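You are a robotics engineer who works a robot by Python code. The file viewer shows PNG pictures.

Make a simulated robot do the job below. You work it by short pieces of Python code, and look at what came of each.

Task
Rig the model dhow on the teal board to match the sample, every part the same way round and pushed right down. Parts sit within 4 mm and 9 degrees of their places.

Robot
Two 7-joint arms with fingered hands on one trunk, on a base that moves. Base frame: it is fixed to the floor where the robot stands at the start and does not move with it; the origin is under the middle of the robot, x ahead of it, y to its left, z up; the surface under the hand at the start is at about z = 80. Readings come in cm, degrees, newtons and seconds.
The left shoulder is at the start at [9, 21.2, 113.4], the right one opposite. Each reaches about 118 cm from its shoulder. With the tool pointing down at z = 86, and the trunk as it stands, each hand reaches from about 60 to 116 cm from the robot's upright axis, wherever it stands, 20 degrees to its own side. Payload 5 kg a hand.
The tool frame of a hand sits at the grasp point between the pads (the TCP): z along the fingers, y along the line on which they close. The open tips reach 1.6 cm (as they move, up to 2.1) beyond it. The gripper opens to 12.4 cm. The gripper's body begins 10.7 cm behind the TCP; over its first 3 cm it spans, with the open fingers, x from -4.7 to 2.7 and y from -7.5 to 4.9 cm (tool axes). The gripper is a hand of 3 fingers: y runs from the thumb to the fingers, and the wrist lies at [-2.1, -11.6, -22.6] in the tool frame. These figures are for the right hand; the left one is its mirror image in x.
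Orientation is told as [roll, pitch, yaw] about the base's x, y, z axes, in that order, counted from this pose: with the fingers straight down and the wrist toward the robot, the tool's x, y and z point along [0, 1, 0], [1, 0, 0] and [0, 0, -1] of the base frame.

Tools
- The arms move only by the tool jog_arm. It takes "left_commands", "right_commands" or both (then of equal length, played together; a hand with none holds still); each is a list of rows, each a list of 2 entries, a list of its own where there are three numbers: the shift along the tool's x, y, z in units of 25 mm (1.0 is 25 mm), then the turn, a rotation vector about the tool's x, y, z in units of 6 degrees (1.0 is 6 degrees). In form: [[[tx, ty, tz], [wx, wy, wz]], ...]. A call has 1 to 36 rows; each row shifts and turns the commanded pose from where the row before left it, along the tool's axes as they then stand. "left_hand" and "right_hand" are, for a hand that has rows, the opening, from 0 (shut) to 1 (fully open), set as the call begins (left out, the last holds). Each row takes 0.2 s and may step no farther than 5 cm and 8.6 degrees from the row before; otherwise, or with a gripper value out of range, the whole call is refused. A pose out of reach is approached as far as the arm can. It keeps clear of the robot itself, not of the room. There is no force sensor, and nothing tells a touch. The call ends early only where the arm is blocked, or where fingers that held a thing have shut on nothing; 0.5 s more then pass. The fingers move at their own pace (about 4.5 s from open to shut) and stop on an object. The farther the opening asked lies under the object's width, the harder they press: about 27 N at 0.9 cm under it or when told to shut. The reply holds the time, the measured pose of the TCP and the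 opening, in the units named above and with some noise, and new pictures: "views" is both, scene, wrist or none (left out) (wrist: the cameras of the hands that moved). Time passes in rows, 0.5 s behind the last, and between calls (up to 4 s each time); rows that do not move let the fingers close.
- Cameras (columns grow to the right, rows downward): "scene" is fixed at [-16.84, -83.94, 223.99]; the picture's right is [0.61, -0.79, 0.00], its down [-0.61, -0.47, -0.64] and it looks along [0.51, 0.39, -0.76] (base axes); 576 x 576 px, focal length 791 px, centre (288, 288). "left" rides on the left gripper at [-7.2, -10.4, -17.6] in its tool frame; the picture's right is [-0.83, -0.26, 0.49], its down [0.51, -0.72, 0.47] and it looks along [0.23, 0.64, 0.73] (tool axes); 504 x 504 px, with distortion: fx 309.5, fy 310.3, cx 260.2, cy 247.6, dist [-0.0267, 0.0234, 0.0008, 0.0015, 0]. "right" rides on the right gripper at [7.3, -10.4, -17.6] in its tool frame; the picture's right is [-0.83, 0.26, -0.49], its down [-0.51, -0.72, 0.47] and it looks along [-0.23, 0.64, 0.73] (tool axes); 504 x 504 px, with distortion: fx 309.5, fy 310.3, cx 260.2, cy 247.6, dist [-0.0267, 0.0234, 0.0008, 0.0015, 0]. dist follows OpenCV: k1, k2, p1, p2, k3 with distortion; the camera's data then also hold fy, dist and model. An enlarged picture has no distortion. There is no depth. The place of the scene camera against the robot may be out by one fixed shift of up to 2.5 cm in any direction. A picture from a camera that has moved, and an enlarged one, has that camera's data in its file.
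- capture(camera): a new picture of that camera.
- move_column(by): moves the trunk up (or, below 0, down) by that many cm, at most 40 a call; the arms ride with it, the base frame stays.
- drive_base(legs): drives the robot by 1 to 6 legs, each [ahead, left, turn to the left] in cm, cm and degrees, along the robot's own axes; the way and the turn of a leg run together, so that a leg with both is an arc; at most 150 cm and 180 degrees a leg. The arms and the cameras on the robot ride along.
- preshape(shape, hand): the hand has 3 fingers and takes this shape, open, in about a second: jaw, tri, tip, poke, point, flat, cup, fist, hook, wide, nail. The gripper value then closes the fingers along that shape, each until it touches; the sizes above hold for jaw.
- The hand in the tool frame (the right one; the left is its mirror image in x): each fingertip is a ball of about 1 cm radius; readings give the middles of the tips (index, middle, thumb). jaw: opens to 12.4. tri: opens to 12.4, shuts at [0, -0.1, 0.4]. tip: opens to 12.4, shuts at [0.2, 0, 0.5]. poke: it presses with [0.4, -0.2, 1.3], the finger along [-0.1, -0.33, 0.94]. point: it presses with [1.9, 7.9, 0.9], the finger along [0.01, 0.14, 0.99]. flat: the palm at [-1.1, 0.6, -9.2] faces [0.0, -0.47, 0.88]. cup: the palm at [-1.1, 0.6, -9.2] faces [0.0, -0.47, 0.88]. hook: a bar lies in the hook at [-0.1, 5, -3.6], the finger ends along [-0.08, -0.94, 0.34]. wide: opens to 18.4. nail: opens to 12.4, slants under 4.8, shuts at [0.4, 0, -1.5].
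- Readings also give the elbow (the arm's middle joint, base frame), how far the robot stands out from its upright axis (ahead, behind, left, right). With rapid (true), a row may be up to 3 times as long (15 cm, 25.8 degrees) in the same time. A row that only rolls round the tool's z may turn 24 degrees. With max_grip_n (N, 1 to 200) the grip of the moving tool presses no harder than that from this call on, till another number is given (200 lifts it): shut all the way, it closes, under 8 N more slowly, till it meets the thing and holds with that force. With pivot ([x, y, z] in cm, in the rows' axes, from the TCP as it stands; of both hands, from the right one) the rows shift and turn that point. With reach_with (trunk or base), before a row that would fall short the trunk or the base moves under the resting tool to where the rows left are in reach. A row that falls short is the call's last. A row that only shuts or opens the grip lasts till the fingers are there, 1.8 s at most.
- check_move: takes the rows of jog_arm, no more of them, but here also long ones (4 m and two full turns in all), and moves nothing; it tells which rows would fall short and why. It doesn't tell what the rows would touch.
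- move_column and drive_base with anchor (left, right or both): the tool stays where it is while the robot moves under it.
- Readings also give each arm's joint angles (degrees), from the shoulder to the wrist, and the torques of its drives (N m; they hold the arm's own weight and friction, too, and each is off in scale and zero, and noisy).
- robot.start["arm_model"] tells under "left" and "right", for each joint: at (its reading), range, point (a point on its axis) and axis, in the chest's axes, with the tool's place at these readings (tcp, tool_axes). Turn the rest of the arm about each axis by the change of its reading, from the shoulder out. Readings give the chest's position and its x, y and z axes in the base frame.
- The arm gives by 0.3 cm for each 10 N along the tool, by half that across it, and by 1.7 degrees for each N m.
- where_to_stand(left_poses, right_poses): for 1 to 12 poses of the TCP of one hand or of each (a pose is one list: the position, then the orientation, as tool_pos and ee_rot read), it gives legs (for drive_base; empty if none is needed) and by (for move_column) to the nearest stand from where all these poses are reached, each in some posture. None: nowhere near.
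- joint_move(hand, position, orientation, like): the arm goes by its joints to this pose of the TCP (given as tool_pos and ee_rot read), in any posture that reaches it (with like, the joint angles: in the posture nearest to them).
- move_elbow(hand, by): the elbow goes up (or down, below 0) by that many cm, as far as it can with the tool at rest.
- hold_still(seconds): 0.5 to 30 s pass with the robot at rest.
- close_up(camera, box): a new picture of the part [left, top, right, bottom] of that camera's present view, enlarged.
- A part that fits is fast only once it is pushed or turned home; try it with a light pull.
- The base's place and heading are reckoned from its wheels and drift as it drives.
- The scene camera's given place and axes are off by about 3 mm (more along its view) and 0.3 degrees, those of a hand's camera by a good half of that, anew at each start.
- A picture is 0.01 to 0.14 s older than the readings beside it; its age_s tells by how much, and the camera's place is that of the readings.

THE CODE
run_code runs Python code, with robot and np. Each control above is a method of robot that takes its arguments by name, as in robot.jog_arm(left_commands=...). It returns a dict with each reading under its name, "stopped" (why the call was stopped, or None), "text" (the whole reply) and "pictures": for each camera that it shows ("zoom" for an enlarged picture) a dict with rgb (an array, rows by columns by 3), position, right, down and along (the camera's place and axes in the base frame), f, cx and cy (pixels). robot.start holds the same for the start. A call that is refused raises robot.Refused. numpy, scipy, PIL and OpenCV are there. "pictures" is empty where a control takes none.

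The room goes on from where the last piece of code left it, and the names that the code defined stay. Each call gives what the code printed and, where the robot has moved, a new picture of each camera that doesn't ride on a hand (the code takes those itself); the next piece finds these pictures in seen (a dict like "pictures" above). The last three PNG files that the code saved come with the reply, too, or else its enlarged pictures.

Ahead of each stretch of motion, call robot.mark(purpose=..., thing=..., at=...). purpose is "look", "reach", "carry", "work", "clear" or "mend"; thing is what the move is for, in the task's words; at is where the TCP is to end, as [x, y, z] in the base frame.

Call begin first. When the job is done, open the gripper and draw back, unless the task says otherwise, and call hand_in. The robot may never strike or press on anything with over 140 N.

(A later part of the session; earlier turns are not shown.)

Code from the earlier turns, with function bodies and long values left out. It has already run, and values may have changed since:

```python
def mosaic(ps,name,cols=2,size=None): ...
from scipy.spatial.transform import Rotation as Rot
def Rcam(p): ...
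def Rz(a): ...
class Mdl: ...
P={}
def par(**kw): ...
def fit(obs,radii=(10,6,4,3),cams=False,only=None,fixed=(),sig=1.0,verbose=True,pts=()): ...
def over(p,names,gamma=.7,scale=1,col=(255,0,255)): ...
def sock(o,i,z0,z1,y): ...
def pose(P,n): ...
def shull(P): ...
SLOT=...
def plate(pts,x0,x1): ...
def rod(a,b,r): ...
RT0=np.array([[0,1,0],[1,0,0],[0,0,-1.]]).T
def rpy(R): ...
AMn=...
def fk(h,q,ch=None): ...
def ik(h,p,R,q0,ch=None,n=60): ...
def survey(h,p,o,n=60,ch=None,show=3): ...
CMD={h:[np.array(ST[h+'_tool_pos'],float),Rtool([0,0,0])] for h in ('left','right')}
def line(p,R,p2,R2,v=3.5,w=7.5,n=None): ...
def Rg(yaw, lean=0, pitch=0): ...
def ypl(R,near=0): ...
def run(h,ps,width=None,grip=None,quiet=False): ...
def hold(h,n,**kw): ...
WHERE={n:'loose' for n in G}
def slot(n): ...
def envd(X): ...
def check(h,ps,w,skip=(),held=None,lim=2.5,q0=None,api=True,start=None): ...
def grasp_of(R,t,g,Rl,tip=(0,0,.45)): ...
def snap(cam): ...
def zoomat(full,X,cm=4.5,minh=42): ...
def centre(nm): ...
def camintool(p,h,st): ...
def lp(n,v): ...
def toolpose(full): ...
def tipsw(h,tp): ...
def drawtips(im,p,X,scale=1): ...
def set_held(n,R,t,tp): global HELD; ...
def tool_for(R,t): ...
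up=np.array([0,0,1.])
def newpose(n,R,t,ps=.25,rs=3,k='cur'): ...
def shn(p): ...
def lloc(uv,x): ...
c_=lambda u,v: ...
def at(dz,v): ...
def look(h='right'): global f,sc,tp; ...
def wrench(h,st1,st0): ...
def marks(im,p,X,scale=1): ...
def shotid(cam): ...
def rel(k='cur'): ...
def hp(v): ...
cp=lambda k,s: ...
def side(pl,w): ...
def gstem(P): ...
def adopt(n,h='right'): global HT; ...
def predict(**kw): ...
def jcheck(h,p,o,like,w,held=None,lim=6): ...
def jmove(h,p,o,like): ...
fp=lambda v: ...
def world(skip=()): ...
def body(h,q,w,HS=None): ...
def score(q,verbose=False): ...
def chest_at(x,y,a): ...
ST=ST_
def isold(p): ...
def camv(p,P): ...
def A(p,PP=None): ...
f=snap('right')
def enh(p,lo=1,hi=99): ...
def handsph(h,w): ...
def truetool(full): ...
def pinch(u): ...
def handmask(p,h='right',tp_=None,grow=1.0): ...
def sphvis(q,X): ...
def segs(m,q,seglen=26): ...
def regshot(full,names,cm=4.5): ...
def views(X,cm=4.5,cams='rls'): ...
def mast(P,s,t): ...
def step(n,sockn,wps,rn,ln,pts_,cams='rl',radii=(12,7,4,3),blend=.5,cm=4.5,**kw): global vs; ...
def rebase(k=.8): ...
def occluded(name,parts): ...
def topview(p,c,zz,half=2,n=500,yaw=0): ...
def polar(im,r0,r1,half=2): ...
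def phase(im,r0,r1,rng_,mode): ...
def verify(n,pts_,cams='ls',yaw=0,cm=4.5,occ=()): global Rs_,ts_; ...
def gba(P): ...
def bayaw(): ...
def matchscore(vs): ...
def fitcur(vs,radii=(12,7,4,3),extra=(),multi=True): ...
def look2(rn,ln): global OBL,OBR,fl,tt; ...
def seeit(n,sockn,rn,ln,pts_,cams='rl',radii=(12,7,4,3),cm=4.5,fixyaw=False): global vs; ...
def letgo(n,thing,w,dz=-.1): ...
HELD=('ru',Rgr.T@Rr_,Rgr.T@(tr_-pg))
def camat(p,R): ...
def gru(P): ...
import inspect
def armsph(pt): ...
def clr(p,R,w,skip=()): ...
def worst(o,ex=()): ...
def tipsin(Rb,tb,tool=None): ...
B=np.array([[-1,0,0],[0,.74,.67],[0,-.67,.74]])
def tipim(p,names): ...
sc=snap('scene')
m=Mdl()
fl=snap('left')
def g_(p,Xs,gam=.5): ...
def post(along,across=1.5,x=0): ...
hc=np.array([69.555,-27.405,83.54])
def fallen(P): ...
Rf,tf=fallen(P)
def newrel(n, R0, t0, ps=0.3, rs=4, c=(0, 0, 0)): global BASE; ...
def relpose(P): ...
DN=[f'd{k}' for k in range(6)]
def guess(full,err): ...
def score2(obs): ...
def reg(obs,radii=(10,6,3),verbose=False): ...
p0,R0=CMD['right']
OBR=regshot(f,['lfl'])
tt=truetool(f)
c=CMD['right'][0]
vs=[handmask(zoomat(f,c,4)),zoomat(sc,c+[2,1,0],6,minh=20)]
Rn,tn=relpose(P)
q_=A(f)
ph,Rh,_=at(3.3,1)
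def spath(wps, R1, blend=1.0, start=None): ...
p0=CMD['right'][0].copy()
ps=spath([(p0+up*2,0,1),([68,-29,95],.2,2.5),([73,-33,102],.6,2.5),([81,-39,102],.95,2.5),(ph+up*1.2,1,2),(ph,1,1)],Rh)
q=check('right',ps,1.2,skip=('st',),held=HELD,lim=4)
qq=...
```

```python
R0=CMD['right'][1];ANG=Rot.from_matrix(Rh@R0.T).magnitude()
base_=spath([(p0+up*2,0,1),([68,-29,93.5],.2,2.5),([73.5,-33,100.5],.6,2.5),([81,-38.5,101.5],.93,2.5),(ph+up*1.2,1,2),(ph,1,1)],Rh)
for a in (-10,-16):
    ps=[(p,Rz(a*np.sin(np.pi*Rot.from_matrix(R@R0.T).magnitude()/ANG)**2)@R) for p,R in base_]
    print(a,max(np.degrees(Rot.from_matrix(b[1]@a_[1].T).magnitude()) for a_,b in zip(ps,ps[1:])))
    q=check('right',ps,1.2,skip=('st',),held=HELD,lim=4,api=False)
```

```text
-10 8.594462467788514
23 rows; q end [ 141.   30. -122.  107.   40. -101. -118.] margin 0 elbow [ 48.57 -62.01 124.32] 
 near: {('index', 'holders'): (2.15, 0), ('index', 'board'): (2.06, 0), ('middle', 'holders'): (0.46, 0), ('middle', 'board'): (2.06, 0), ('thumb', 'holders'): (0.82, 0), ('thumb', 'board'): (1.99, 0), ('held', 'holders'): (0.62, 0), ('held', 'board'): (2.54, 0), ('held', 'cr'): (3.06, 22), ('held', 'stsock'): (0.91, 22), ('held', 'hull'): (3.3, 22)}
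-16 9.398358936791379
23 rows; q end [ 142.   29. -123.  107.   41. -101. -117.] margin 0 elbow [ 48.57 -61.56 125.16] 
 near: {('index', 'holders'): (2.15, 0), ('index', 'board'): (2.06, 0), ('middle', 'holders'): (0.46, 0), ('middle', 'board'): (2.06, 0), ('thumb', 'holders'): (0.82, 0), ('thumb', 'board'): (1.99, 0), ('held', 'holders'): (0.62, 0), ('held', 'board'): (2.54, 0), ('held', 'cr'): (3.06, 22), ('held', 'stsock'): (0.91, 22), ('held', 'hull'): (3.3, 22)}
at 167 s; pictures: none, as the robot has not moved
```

```python
print(AMn['right']['rg'])
def marg(ps):
    qq=np.array(ST['right_joint angles'],float);mm=99
    for p,R in ps:
        q2=ik('right',p,R,qq)
        if q2 is None: return -1,qq
        qq=q2;mm=min(mm,np.minimum(qq-AMn['right']['rg'][:,0],AMn['right']['rg'][:,1]-qq).min())
    return round(mm,1),np.round(qq)
for v in [(0,0,15),(15,0,0),(-15,0,0),(0,15,0),(0,-15,0),(12,0,8),(12,-8,0)]:
    ps=[(p,Rot.from_rotvec(np.radians(v)*np.sin(np.pi*Rot.from_matrix(R@R0.T).magnitude()/ANG)).as_matrix()@R) for p,R in base_]
    print(v,round(max(np.degrees(Rot.from_matrix(b[1]@a_[1].T).magnitude()) for a_,b in zip(ps,ps[1:])),2),marg(ps))
```

```text
[[ -66.  170.]
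 [ -23.  147.]
 [-147.  147.]
 [   2.  144.]
 [-164.  164.]
 [-115.  115.]
 [-172.  172.]]
(0, 0, 15) 9.21 (np.float64(2.2), array([ 135.,   32., -114.,  107.,   35., -105., -123.]))
(15, 0, 0) 9.14 (np.float64(4.4), array([ 136.,   32., -115.,  107.,   36., -105., -122.]))
(-15, 0, 0) 9.33 (np.float64(0.0), array([ 145.,   27., -128.,  107.,   44.,  -98., -114.]))
(0, 15, 0) 8.42 (np.float64(0.0), array([ 142.,   29., -123.,  107.,   41., -101., -117.]))
(0, -15, 0) 8.54 (np.float64(3.1), array([ 140.,   30., -120.,  107.,   39., -102., -119.]))
(12, 0, 8) 8.17 (np.float64(5.1), array([ 134.,   32., -113.,  107.,   35., -105., -123.]))
(12, -8, 0) 8.52 (np.float64(5.0), array([ 137.,   31., -117.,  107.,   37., -104., -121.]))
at 167 s; pictures: none, as the robot has not moved
```

```python
v=(15,0,11)
ps=[(p,Rot.from_rotvec(np.radians(v)*np.sin(np.pi*min(1,Rot.from_matrix(R@R0.T).magnitude()/ANG))).as_matrix()@R) for p,R in base_]
mx=max(np.degrees(Rot.from_matrix(b[1]@a_[1].T).magnitude()) for a_,b in zip(ps,ps[1:]));print(mx)
q=check('right',ps,1.2,skip=('st',),held=HELD,lim=3)
assert mx<8.55
robot.mark(purpose='carry',thing='stem post',at=at(0,1)[0].tolist())
run('right',ps+[ps[-1]])
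LN=['scb','mizo','main']
seeit('st','stsock',['stsock','main','Mfoot'],LN,[(0,0,1),(0,-3.5,6)],cams='rls',cm=4)
mosaic([f,fl],'b.png',cols=2,size=756)
```

```text
8.393237457388592
23 rows; q end [ 133.   33. -112.  107.   34. -106. -124.] margin 6 elbow [ 48.43 -64.19 119.13] 
 near: {('index', 'holders'): (2.15, 0), ('index', 'board'): (2.06, 0), ('middle', 'holders'): (0.46, 0), ('middle', 'board'): (2.06, 0), ('thumb', 'holders'): (0.82, 0), ('thumb', 'board'): (1.99, 0), ('held', 'holders'): (0.62, 0), ('held', 'board'): (2.54, 0), ('held', 'stsock'): (0.91, 22)}
  every row is in reach
t=171.5 stop=None pos [ 84.36 -40.76  99.61] err [ 0.03 -0.05  0.04] rot err [ 0.15 -0.28 -0.14] w 1.07 
   q [140.6, 29.9, -121.3, 106.9, 40.0, -101.6, -118.1] elbow [48.33, -62.21, 124.17] chest [5.27, -19.65, 114.53] 
   tips [[0.8, 1.64, 0.45], [-1.59, 1.41, 0.58], [0.16, -1.44, 0.33]] tq [28.67, -2.32, 8.78, -2.93, -1.24, -1.25, -0.31]
tool - cmd [ 0.08 -0.02 -0.05] [ 0.02 -0.11  0.06]
shot [-0.05 -0.06  0.09 -0.06  0.02 -0.02] [17, 2, 5, 4, 17]
true - cmd [ 0.11 -0.16 -0.05] [-0.   -0.12 -0.  ]
shot [-0.01 -0.09  0.06 -0.01 -0.07 -0.06] [88]
expected in slot frame [ 0.14 -0.13  3.25] rot [ 0.01 -0.12  0.  ]
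scores [127, 81, 124, 89, 76, 53, 77, 85, 65] in slot frame [ 0.06 -0.15  3.32] rot [ 0.16 -0.33  0.89]
joint in slot frame [ 0.07 -0.14  3.32] rot [ 0.2  -0.39  0.95]
at 171 s; pictures: scene, a.png, b.png
```

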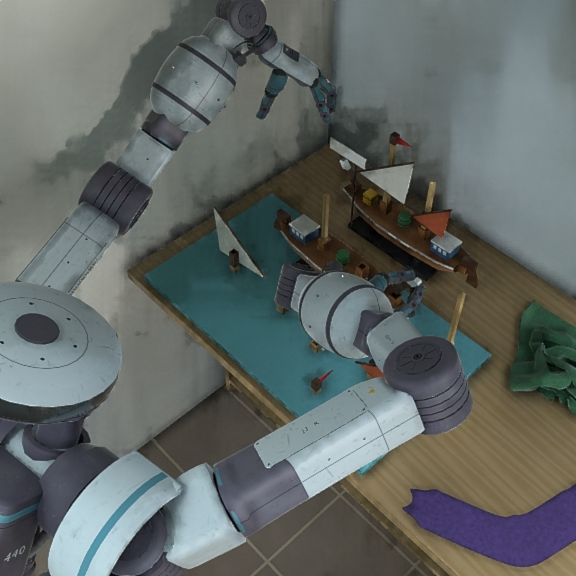

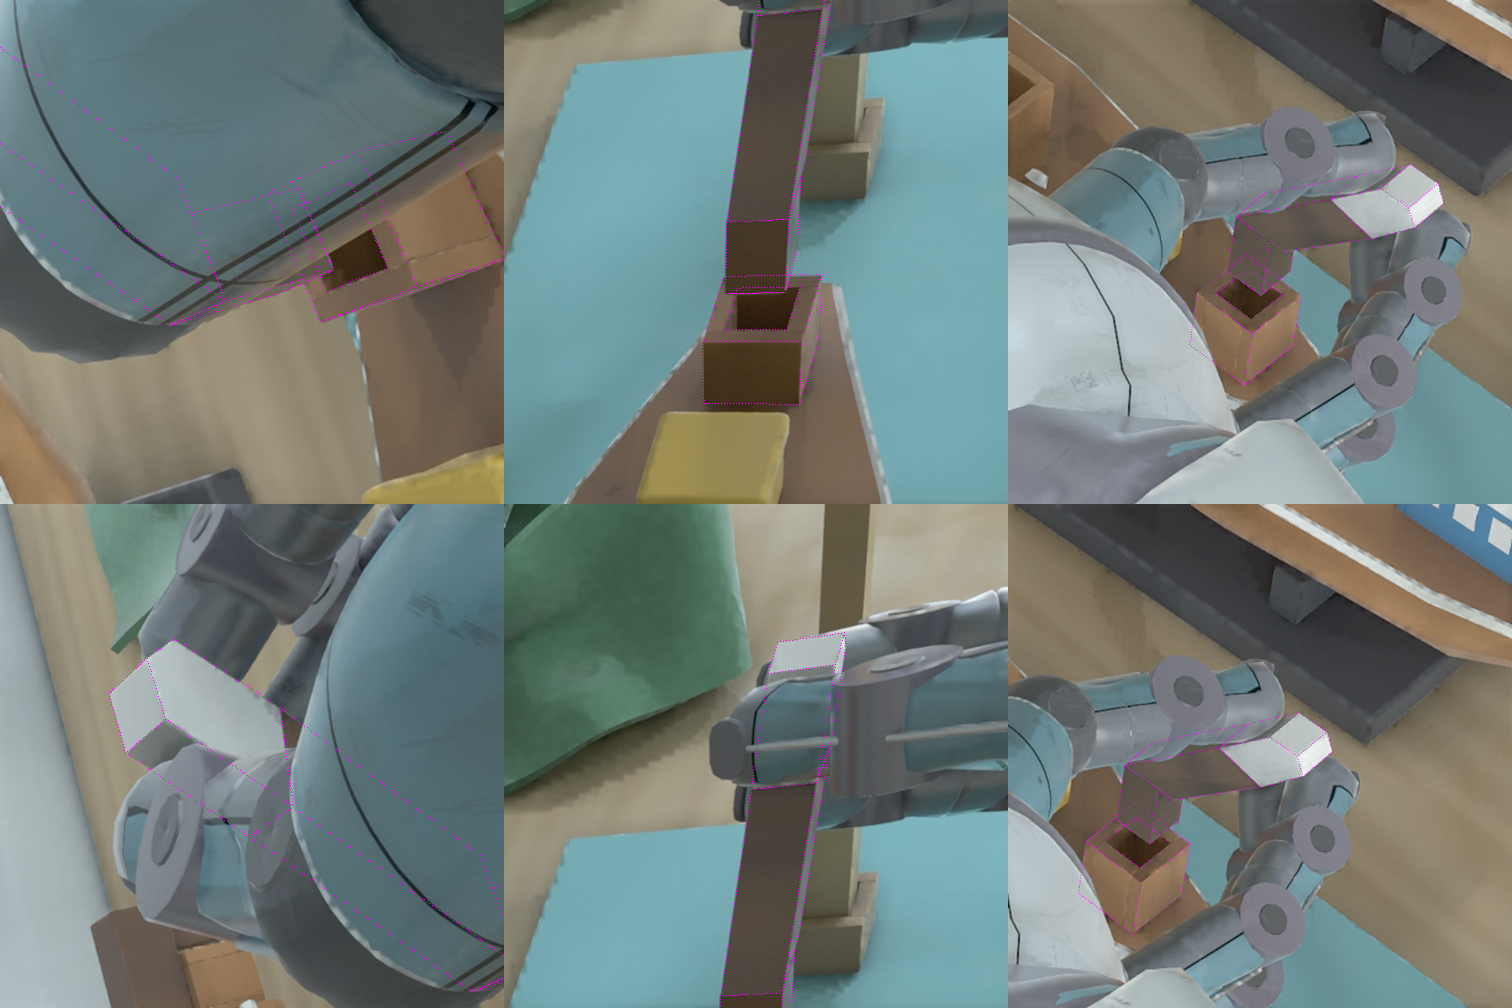

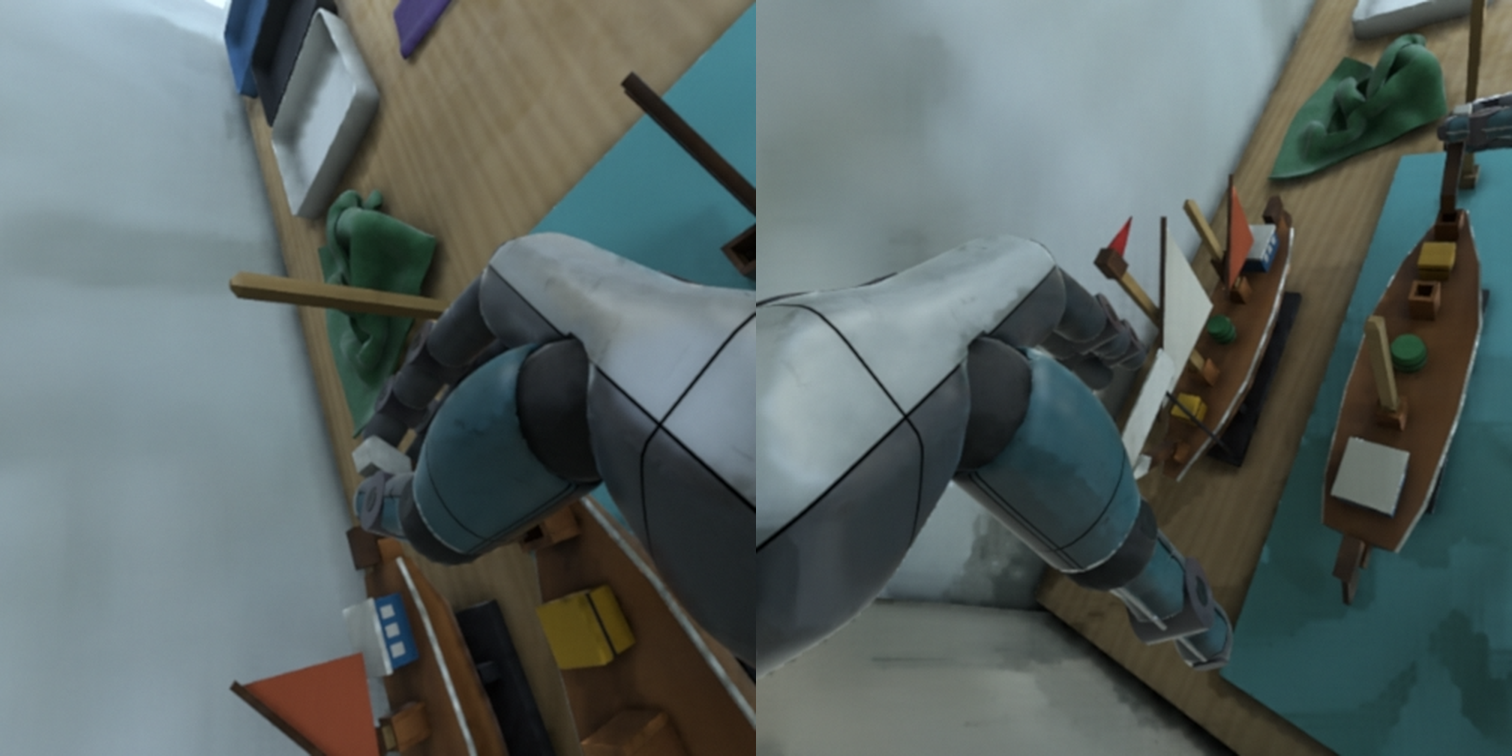

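```python
RN=['stsock','main','scb'];LN=['scb','mizo','main','stsock']
step('st','stsock',[(2.9,.4),(2.52,.35)],RN,LN,[(0,0,1),(0,-3.5,6)],cams='ls',cm=3.5)
```

```text
t=172.5 stop=None pos [ 84.24 -40.49  98.85] err [-0.03  0.04  0.07] rot err [-0.03 -0.27 -0.07] w 1.07 
   q [139.8, 29.1, -121.3, 106.2, 40.5, -102.5, -117.7] elbow [48.64, -61.29, 123.64] chest [5.26, -19.64, 114.53] 
   tips [[0.8, 1.64, 0.45], [-1.59, 1.41, 0.58], [0.16, -1.44, 0.33]] tq [28.42, -2.56, 9.26, -3.98, -1.42, -1.27, -0.23]
tool - cmd [-0.01  0.03  0.13] [-0.16 -0.3  -0.13]
shot [ 0.06 -0.09  0.12 -0.04  0.03  0.02] [47, 23, 24, 48, 48]
true - cmd [-0.03 -0.09  0.01] [-0.21 -0.29 -0.15]
shot [-0.05 -0.09  0.06 -0.01 -0.1  -0.07] [106]
expected in slot frame [-0.06  0.04  2.54] rot [-0.22 -0.18 -0.11]
scores [126, 85, 125, 68, 81, 67, 84, 79, 60] in slot frame [-0.05  0.02  2.51] rot [-0.23 -0.07 -0.04]
joint in slot frame [-0.05  0.02  2.51] rot [-0.21 -0.07 -0.04]
at 173 s; pictures: scene, a.png
```

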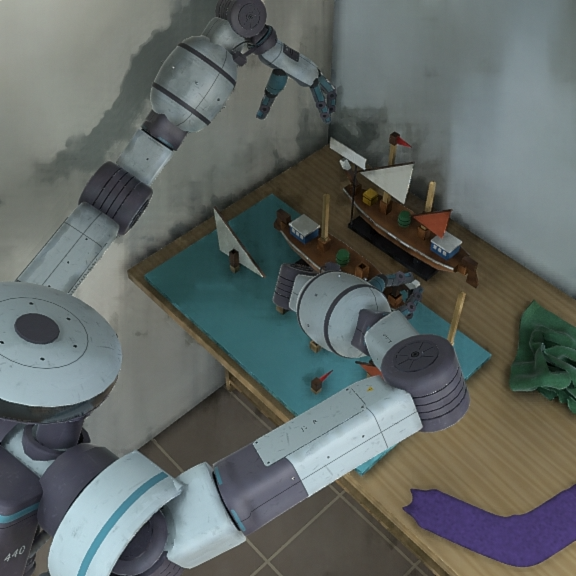

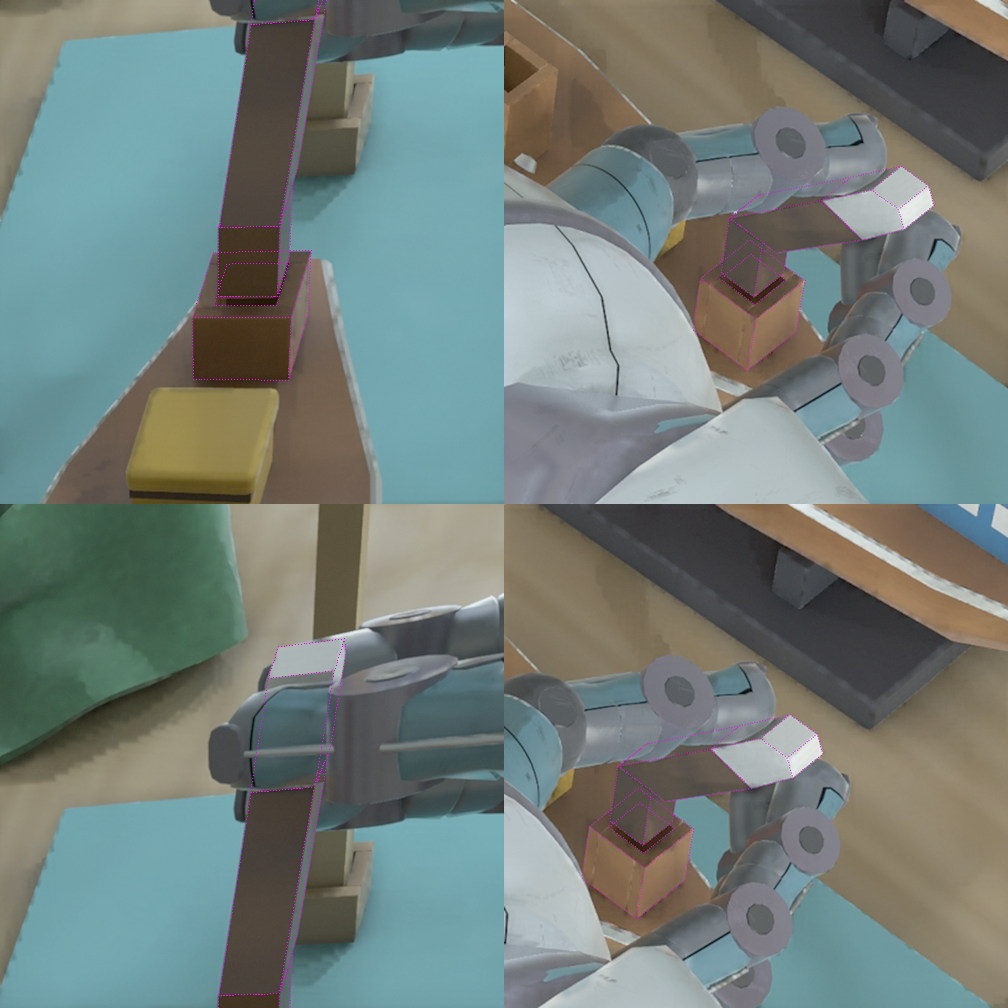

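```python
step('st','stsock',[(1.7,.35)],RN,LN,[(0,0,1),(0,-3.5,6)],cams='ls',cm=3.5)
```

```text
t=173.5 stop=None pos [ 84.23 -40.57  98.09] err [-0.1   0.01  0.13] rot err [ 0.25 -0.02 -0.12] w 1.07 
   q [139.1, 29.1, -121.3, 105.9, 40.4, -102.1, -117.3] elbow [49.0, -61.65, 122.88] chest [5.26, -19.64, 114.53] 
   tips [[0.8, 1.64, 0.45], [-1.59, 1.41, 0.58], [0.16, -1.44, 0.33]] tq [28.55, -3.22, 9.33, -3.6, -1.35, -1.29, -0.27]
tool - cmd [-0.09  0.03  0.07] [ 0.08  0.01 -0.16]
shot [ 0.03 -0.02  0.11 -0.05  0.02 -0.01] [32, 20, 20, 32, 32]
true - cmd [-0.06 -0.05 -0.02] [ 0.06  0.01 -0.21]
shot [-0.05 -0.09  0.05 -0.01 -0.1  -0.07] [111]
expected in slot frame [-0.09  0.06  1.69] rot [ 0.2   0.33 -0.04]
scores [101, 73, 97, 80, 63, 64, 80, 67, 56] in slot frame [-0.05  0.08  1.7 ] rot [0.15 0.01 0.15]
joint in slot frame [-0.05  0.07  1.7 ] rot [0.14 0.06 0.06]
at 174 s; pictures: scene, a.png
```

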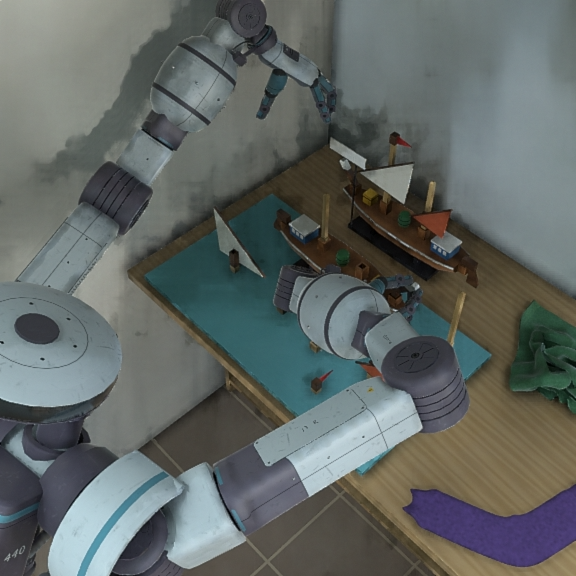

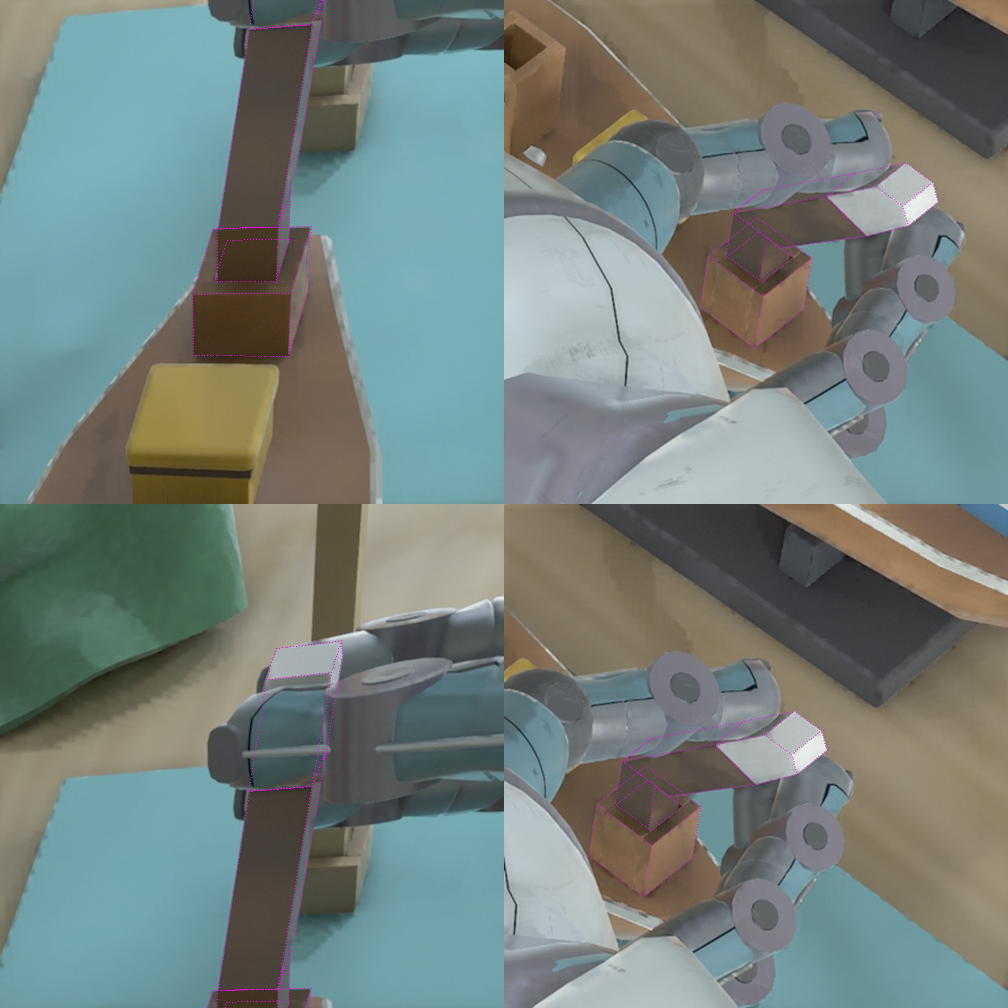

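```python
robot.mark(purpose='work',thing='stem post',at=at(0,1)[0].tolist())
st0=dict(ST)
step('st','stsock',[(.3,.55),(-.3,.3)],RN,LN,[(0,0,1),(0,-3.5,6)],cams='ls',cm=3.5);print(wrench('right',ST,st0))
```

```text
t=175.2 stop=None pos [ 84.36 -40.76  96.08] err [ 0.   -0.11  0.11] rot err [ 0.27 -0.04 -0.12] w 1.14 
   q [137.6, 28.8, -121.8, 105.3, 39.2, -101.8, -116.3] elbow [49.52, -61.32, 122.11] chest [5.23, -19.65, 114.53] 
   tips [[0.8, 1.64, 0.45], [-1.49, 1.29, 0.35], [0.21, -1.59, 0.3]] tq [27.36, -3.27, 8.79, -1.53, -0.86, -0.33, -0.56]
tool - cmd [ 0.06 -0.05  0.2 ] [ 0.26 -0.08 -0.1 ]
shot [ 0.08 -0.1   0.08 -0.08 -0.01  0.01] [34, 22, 22, 34, 34]
true - cmd [-0.02 -0.15  0.08] [ 0.23 -0.04 -0.16]
shot [-0.04 -0.09  0.06 -0.02 -0.09 -0.06] [110]
expected in slot frame [ 0.06 -0.08 -0.19] rot [ 0.18 -0.03  0.05]
scores [91, 63, 91, 66, 53, 48, 63, 65, 41] in slot frame [-0.07  0.06  0.01] rot [ 1.43  0.76 -0.17]
joint in slot frame [-0.06  0.06  0.  ] rot [ 1.4   0.69 -0.22]
[-0.39 -1.7   2.81]
at 175 s; pictures: scene, a.png
```

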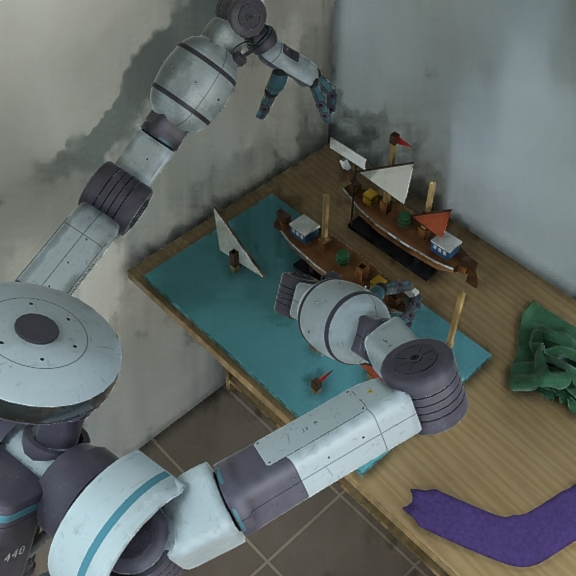

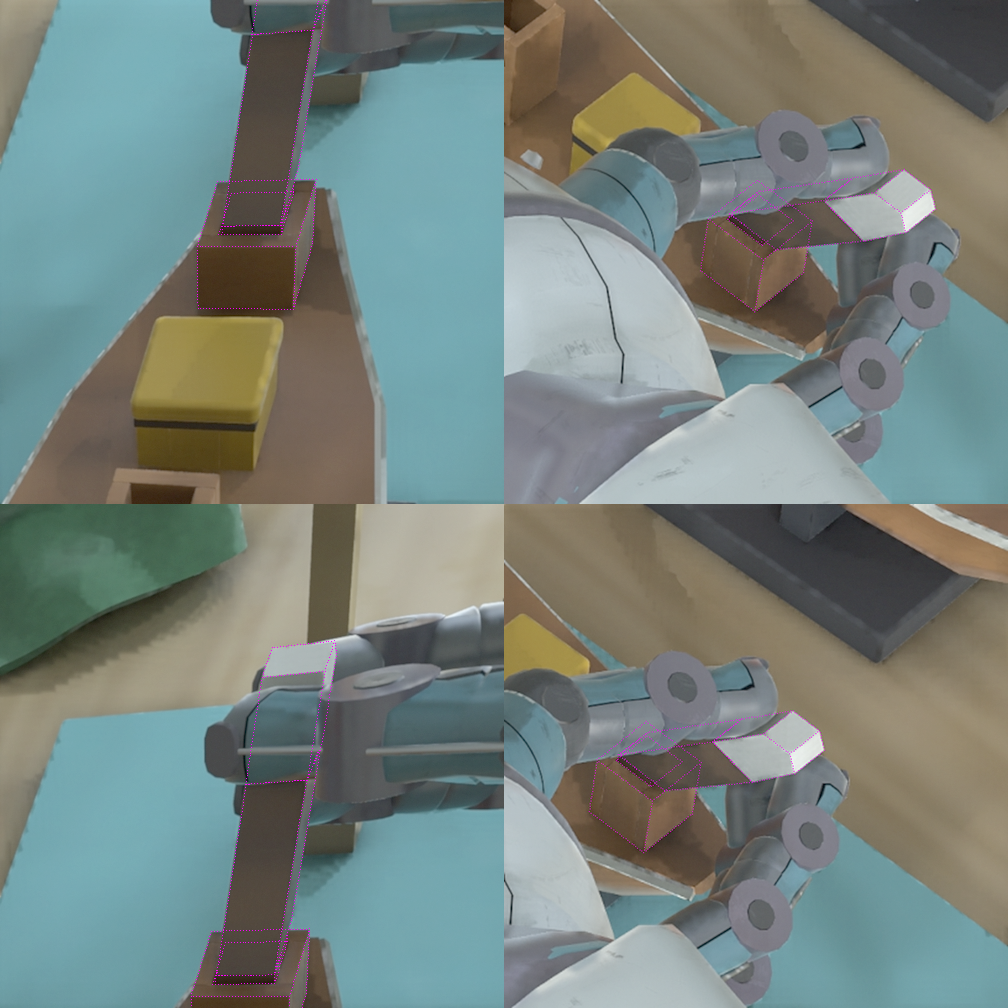

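```python
WHERE['st']='set'
Rr_,tr_=pose(P,'lR');Rs2,ts2=slot('R');print(ypl(Rr_@RT0,170),tr_,ts2,P['m_t'],P['Rr_h'],P['sl'],P['sli'])
qc=np.array(ST['right_joint angles'],float)
for lean in (-15,-22,-28,-35):
  for pit in (-4,6):
    Rl=Rg(0,lean,pit);gl=(.17,.15,2.2)
    pg,R1=grasp_of(Rr_,tr_,gl,Rl,tip=(0,0,.4));pp,Rp=grasp_of(Rs2,ts2,gl,Rl,tip=(0,0,.4))
    ps=line(*CMD['right'],pg+up*8,R1)+line(pg+up*8,R1,pg,R1)
    a=clr(pg,R1,3.6)
    print(lean,pit,marg(ps),worst(a,('R',)),round(a[('palm','R')],1),worst(clr(pp+up*14.5,Rp,2),('R',)),worst(clr(pp,Rp,3.6),('R',)),{k:round(float(v),1) for k,v in clr(pp,Rp,2).items() if k[1]=='m'})
```

```text
[170.96   0.28   0.05] [ 70.21 -41.77  83.59] [ 88.75 -15.39  93.79] 17.506714577792224 4.474604671950757 0.8253988584820984 0.539706808088902
-15 -4 (np.float64(0.0), array([ 132.,   29., -114.,   74.,  126., -110., -124.])) (('thumb', 'holders'), 1.72) 6.3 (('thumb', 'm'), 2.47) (('palm', 'm'), -0.11) {('index', 'm'): 0.8, ('middle', 'm'): 1.0, ('thumb', 'm'): 0.3, ('palm', 'm'): -0.1, ('wrist', 'm'): inf, ('cam', 'm'): 10.9}
-15 6 (np.float64(0.0), array([ 126.,   35.,  -99.,   83.,  112., -110., -116.])) (('middle', 'holders'), 1.61) 6.4 (('middle', 'm'), 2.34) (('palm', 'm'), 0.22) {('index', 'm'): 0.8, ('middle', 'm'): 0.9, ('thumb', 'm'): 0.3, ('palm', 'm'): 0.2, ('wrist', 'm'): inf, ('cam', 'm'): 9.5}
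-22 -4 (np.float64(0.0), array([ 135.,   25., -122.,   73.,  129., -110., -124.])) (('thumb', 'holders'), 1.72) 6.9 (('thumb', 'm'), 2.47) (('thumb', 'm'), 1.12) {('index', 'm'): 0.8, ('middle', 'm'): 0.9, ('thumb', 'm'): 0.3, ('palm', 'm'): 1.1, ('wrist', 'm'): inf, ('cam', 'm'): 10.8}
-22 6 (np.float64(0.0), array([ 130.,   31., -107.,   81.,  114., -110., -113.])) (('middle', 'holders'), 1.48) 6.9 (('middle', 'm'), 2.17) (('thumb', 'm'), 1.11) {('index', 'm'): 0.8, ('middle', 'm'): 0.8, ('thumb', 'm'): 0.3, ('palm', 'm'): 1.4, ('wrist', 'm'): inf, ('cam', 'm'): 9.4}
-28 -4 (np.float64(0.0), array([ 138.,   21., -128.,   71.,  131., -110., -123.])) (('thumb', 'holders'), 1.72) 7.1 (('middle', 'm'), 2.38) (('thumb', 'm'), 1.12) {('index', 'm'): 0.7, ('middle', 'm'): 0.9, ('thumb', 'm'): 0.3, ('palm', 'm'): 2.2, ('wrist', 'm'): inf, ('cam', 'm'): 10.9}
-28 6 (np.float64(0.0), array([ 133.,   28., -114.,   79.,  116., -110., -112.])) (('middle', 'holders'), 1.39) 7.1 (('middle', 'm'), 2.03) (('thumb', 'm'), 1.11) {('index', 'm'): 0.8, ('middle', 'm'): 0.8, ('thumb', 'm'): 0.3, ('palm', 'm'): 2.5, ('wrist', 'm'): inf, ('cam', 'm'): 9.5}
-35 -4 (np.float64(0.0), array([ 140.,   15., -136.,   70.,  134., -110., -123.])) (('middle', 'holders'), 1.67) 7.1 (('middle', 'm'), 2.23) (('thumb', 'm'), 1.12) {('index', 'm'): 0.7, ('middle', 'm'): 0.9, ('thumb', 'm'): 0.3, ('palm', 'm'): 3.5, ('wrist', 'm'): inf, ('cam', 'm'): 11.1}
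-35 6 (np.float64(0.0), array([ 135.,   23., -121.,   77.,  119., -110., -110.])) (('middle', 'holders'), 1.29) 7.1 (('middle', 'm'), 1.87) (('thumb', 'm'), 1.11) {('index', 'm'): 0.8, ('middle', 'm'): 0.7, ('thumb', 'm'): 0.3, ('palm', 'm'): 3.7, ('wrist', 'm'): inf, ('cam', 'm'): 9.7}
at 175 s; pictures: none, as the robot has not moved
```

```python
RlR=Rg(0,-26,0);glR=(.17,.15,2.2)
pg,R1=grasp_of(Rr_,tr_,glR,RlR,tip=(0,-.05,.4));o=ypl(R1,170);print(pg,o)
survey('right',pg+up*5,rpy(R1),n=60,show=4)
p0,R0=CMD['right'];p0=p0+up*.2;bk=-R0[:,2];bk1=-R1[:,2]
ps=spath([(p0+bk*3.5,0,1.6),(p0+bk*7+[0,1,0],.3,2.5),(pg+bk1*9,.9,2.5),(pg+bk1*5.5,1,2)],R1,start=(p0,R0))
ps2=ps+line(*ps[-1],pg,R1,v=1.2)
q=check('right',ps2,3.8,lim=3.5)
qq=qc.copy()
for i,(p,R) in enumerate(ps2):
    qq=ik('right',p,R,qq)
    if i%2==0: print(i,p,np.round(qq),np.round(fk('right',qq)[2][3]),np.round(fk('right',qq)[2][5]))
```

```text
[ 69.99 -41.72  86.15] [170.96 -25.72   0.05]
right [ 69.99 -41.72  91.15] [ 25.72   0.05 170.96] 18
    margin 9 [ 146.   21. -133.   76.  135. -106. -124.] elbow [ 50. -56. 128.]
    margin 4 [ 140.   25. -122.   76.  -52.  111.   61.] elbow [ 50. -58. 124.]
    margin 2 [ 138.   26. -118.   76.  -55.  113.   63.] elbow [ 50. -59. 123.]
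    margin 1 [ 137.   26. -117.   76.  125. -114. -117.] elbow [ 50. -59. 122.]
21 rows; q end [ 133.   26. -115.   75.  121. -112. -117.] margin 0 elbow [ 50.85 -59.2  118.66] 
 near: {('index', 'st'): (1.03, 0), ('middle', 'st'): (1.28, 0), ('middle', 'stsock'): (3.14, 0), ('middle', 'hull'): (3.0, 0), ('thumb', 'st'): (1.24, 0), ('index', 'R'): (0.68, 18), ('thumb', 'R'): (0.86, 19), ('middle', 'R'): (0.64, 19), ('middle', 'holders'): (1.77, 20), ('index', 'holders'): (2.42, 20), ('middle', 'board'): (2.42, 20), ('thumb', 'holders'): (1.9, 20), ('index', 'board'): (3.48, 20), ('thumb', 'board'): (3.21, 20)}
  every row is in reach
0 [ 83.63 -40.47  96.2 ] [ 138.   29. -122.  107.   39. -103. -116.] [ 49. -61. 122.] [ 64. -25. 102.]
2 [ 80.78 -39.72  96.35] [ 138.   29. -121.  110.   42. -106. -114.] [ 49. -62. 122.] [ 62. -24. 103.]
4 [ 78.88 -38.72  96.45] [ 137.   28. -113.  106.   57. -110. -115.] [ 50. -60. 122.] [ 64. -21. 108.]
6 [ 77.   -38.    96.34] [ 135.   27. -107.  100.   71. -115. -115.] [ 50. -59. 121.] [ 68. -20. 111.]
8 [ 75.08 -37.96  95.71] [ 136.   25. -107.   94.   86. -115. -114.] [ 51. -58. 122.] [ 72. -20. 114.]
10 [ 73.16 -37.92  95.09] [ 137.   24. -108.   88.  100. -115. -113.] [ 51. -58. 123.] [ 76. -22. 115.]
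12 [ 71.24 -37.87  94.46] [ 138.   24. -111.   81.  114. -115. -113.] [ 51. -57. 123.] [ 80. -25. 115.]
14 [ 70.43 -38.96  91.94] [ 136.   24. -113.   76.  123. -115. -114.] [ 51. -58. 122.] [ 83. -29. 112.]
16 [ 70.29 -39.83  90.11] [ 135.   25. -114.   75.  124. -114. -115.] [ 51. -58. 121.] [ 84. -30. 110.]
18 [ 70.14 -40.78  88.13] [ 134.   26. -115.   75.  123. -113. -116.] [ 51. -59. 120.] [ 83. -31. 108.]
20 [ 69.99 -41.72  86.15] [ 133.   26. -115.   75.  121. -112. -117.] [ 51. -59. 119.] [ 83. -32. 106.]
at 175 s; pictures: scene
```

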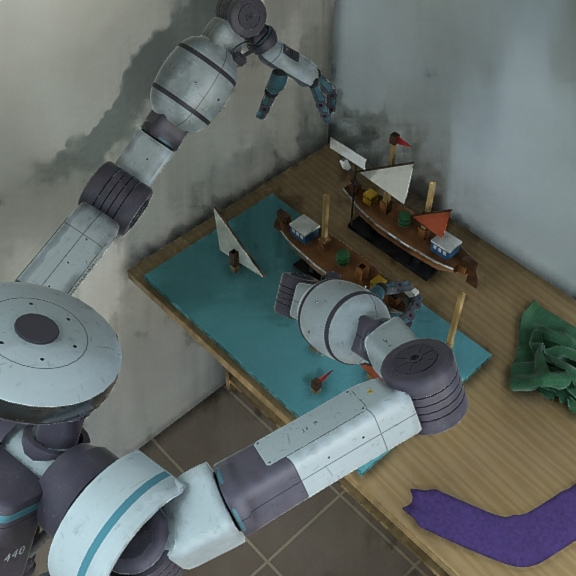

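```python
letgo('st','stem post',4.0)
robot.mark(purpose='reach',thing='red sail',at=pg.tolist())
p0,R0=CMD['right']
ps=spath([(p0+bk*3.5,0,1.6),(p0+bk*7+[0,1,0],.3,2.5),(pg+bk1*9,.9,2.5),(pg+bk1*4.2,1,2)],R1)
run('right',ps)
look2(['lR','lfl'],['scb','mizo','main'])
ims=verify('st',[(0,-2,4)],cams='ls',occ=('stsock',),cm=5.5)
mosaic([f]+ims+[over(p,[n]) for n,p in OBR],'b.png',cols=3,size=560)
```

```text
width 4.06 177.1
t=181.0 stop=None pos [ 70.28 -39.98  89.99] err [ 0.   -0.06  0.06] rot err [-0.02 -0.25 -0.16] w 4.16 
   q [137.5, 23.6, -119.5, 74.7, 126.8, -111.5, -117.1] elbow [50.79, -57.26, 122.72] chest [5.24, -19.72, 114.65] 
   tips [[0.9, 3.06, 0.54], [-1.59, 2.98, 0.46], [-0.08, -3.06, 0.32]] tq [31.55, -2.68, 7.9, -4.97, 0.12, -1.88, -0.02]
tool - cmd [ 0.03 -0.06  0.06] [-0.   -0.27 -0.25]
shot [ 0.09 -0.02  0.04 -0.04 -0.04  0.  ] [23, 12, 19, 23, 15]
true - cmd [-0.04  0.04  0.06] [ 0.03 -0.22 -0.27]
shot [-0.02 -0.09  0.09 -0.   -0.07 -0.06] [88]
st scores [6, 7, 3, 2, 5, 6, 6, 6, 6] in slot frame [-0.02 -0.    0.01] rot [ 0.5  -2.13 -0.05]
at 181 s; pictures: scene, b.png
```

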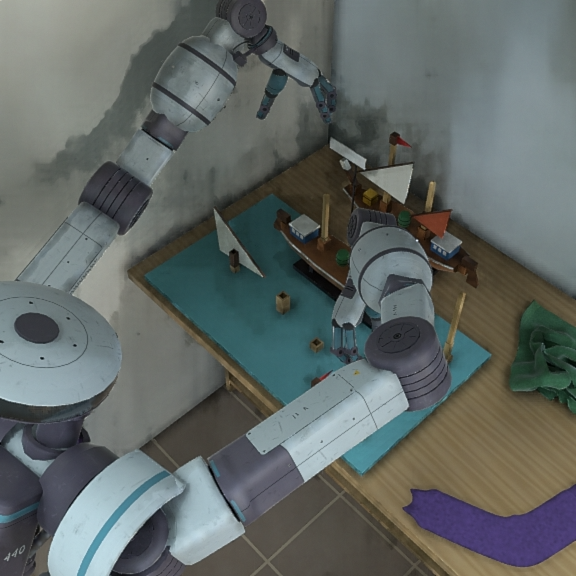

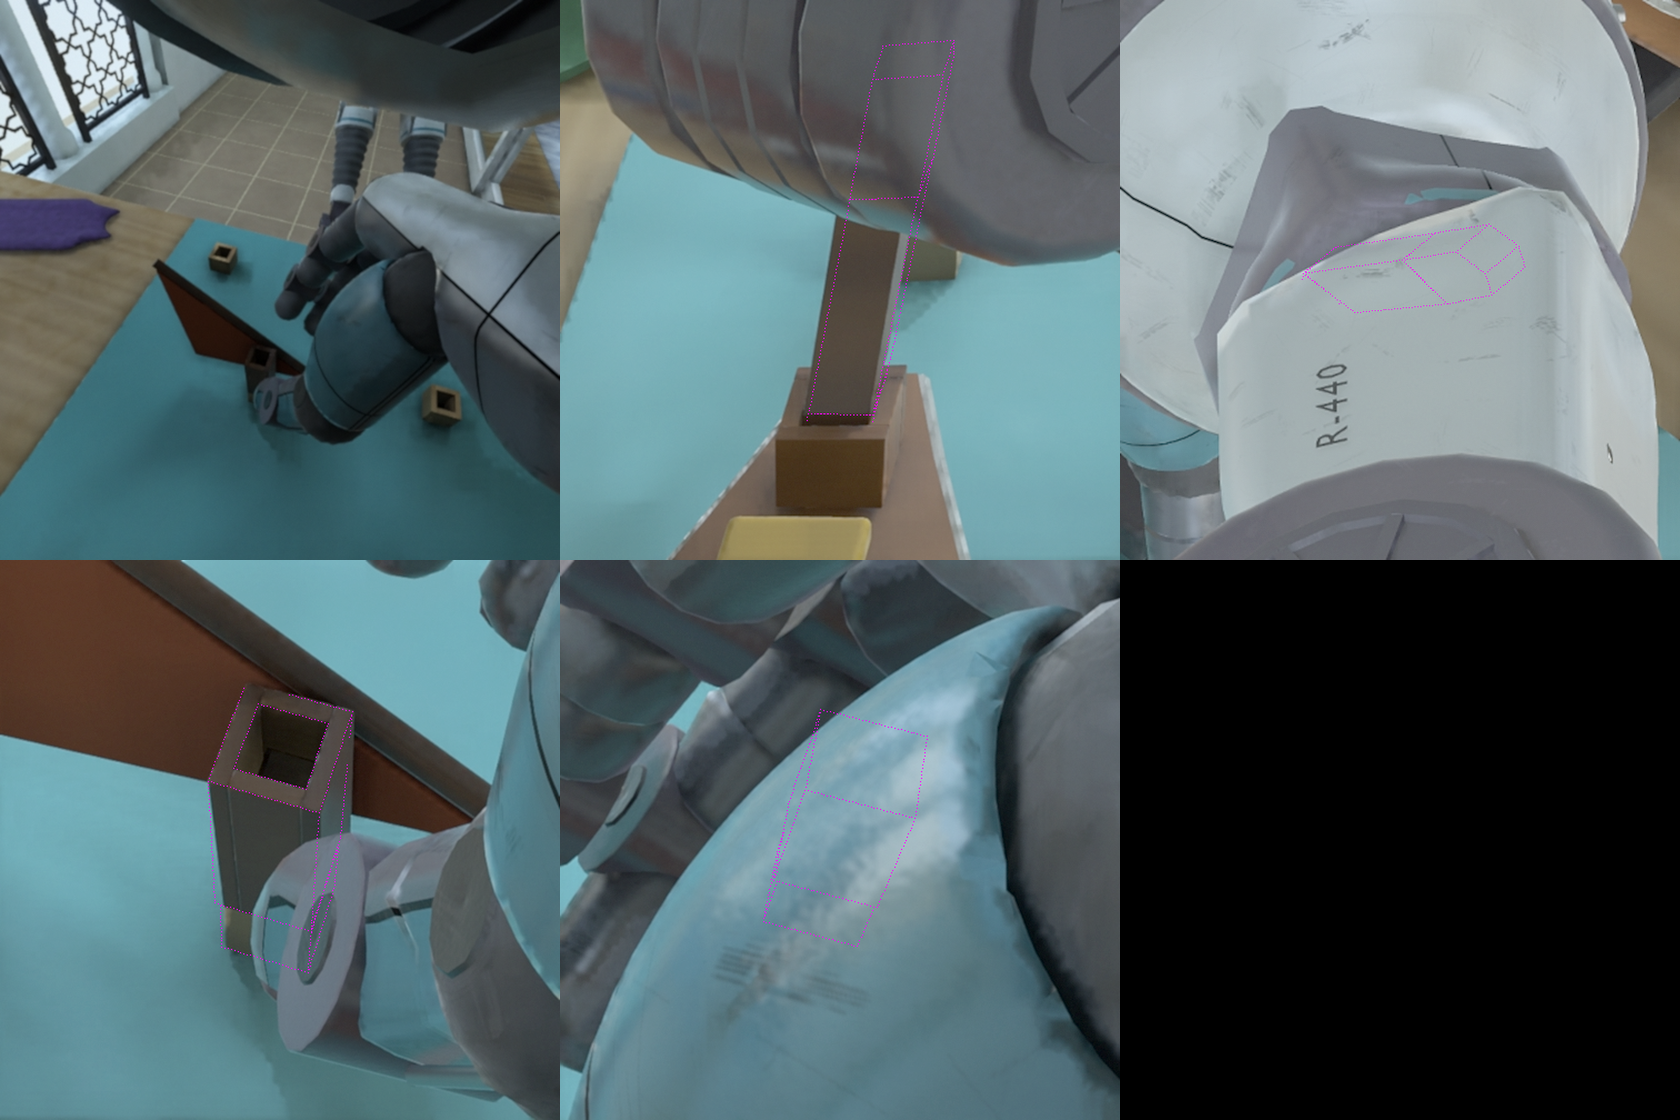

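```python
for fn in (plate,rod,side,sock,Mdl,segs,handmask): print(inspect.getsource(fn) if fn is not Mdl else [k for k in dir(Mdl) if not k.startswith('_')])
par(Rx0=(.86,.03),Rx1=(1.15,.05),R0y=(-2.9,.5),R0z=(1.0,.5),R1y=(5.85,.5),R1z=(.1,.5),R2y=(6.6,.5),R2z=(9.3,.5))
def clothE(P,n):
    pl=[(P[f'{n}{i}y'],P[f'{n}{i}z']) for i in range(3)];E=[]
    for x in (P['Rx0'],P['Rx1']):
        V=[np.array([x,y,z]) for y,z in pl];E+=[(V[0]*.85+V[1]*.15,V[1]),(V[1],V[2]*.88+V[1]*.12)]
    return E,pl
YARD={'R':([1.1,-4,.55],[1.1,6.8,9.75],.42),'W':([1.1,-9,1.2],[1.1,7.1,13.7],.4)}
def gsail(P,n):
    E,pl=clothE(P,n);m_=sock(P['sl'],P['sli'],0,P['Rr_h' if n=='R' else 'W_h'],0).occ(plate(pl,P['Rx0'],P['Rx1'])).occ(rod(*YARD[n]));m_.E=m_.E+E;return m_
def show(p,n,R,t):
    m_=gsail(P,n);m_.E=m_.E+[(np.array(YARD[n][0]),np.array(YARD[n][1]))];m_.V=m_.V[:-1];return over(p,[m_.tf(R,t)],gamma=.55)
p=zoomat(f,Rr_@np.array([1,2,4])+tr_,7)
Rh_,th_=shull(P);ts3=Rh_@np.array(SLOT['R'](P),float)+th_
p2=zoomat(sc,Rh_@np.array([1,2,4])+ts3,7);p3=zoomat(fl,Rh_@np.array([1,2,4])+ts3,7)
mosaic([show(p,'R',Rr_,tr_),show(p2,'R',Rh_,ts3),show(p3,'R',Rh_,ts3)],'b.png',cols=2,size=756)
```

```text
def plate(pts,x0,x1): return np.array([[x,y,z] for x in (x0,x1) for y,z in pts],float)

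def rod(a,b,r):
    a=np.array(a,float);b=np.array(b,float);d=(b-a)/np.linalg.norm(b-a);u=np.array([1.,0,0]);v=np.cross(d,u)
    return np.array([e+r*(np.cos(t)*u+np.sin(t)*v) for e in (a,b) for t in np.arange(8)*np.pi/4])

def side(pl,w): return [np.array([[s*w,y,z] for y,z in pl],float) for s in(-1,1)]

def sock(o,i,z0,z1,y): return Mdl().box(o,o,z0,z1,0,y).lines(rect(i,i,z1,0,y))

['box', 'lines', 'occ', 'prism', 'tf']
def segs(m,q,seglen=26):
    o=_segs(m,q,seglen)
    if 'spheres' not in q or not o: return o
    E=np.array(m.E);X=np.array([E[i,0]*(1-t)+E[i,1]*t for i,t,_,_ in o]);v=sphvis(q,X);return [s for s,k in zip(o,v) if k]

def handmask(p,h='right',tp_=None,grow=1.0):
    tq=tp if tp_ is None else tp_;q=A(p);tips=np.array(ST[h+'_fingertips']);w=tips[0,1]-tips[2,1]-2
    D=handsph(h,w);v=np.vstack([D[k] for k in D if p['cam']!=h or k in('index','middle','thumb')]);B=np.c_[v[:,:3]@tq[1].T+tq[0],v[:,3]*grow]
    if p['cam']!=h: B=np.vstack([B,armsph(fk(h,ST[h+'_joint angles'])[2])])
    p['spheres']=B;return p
at 181 s; pictures: b.png
```

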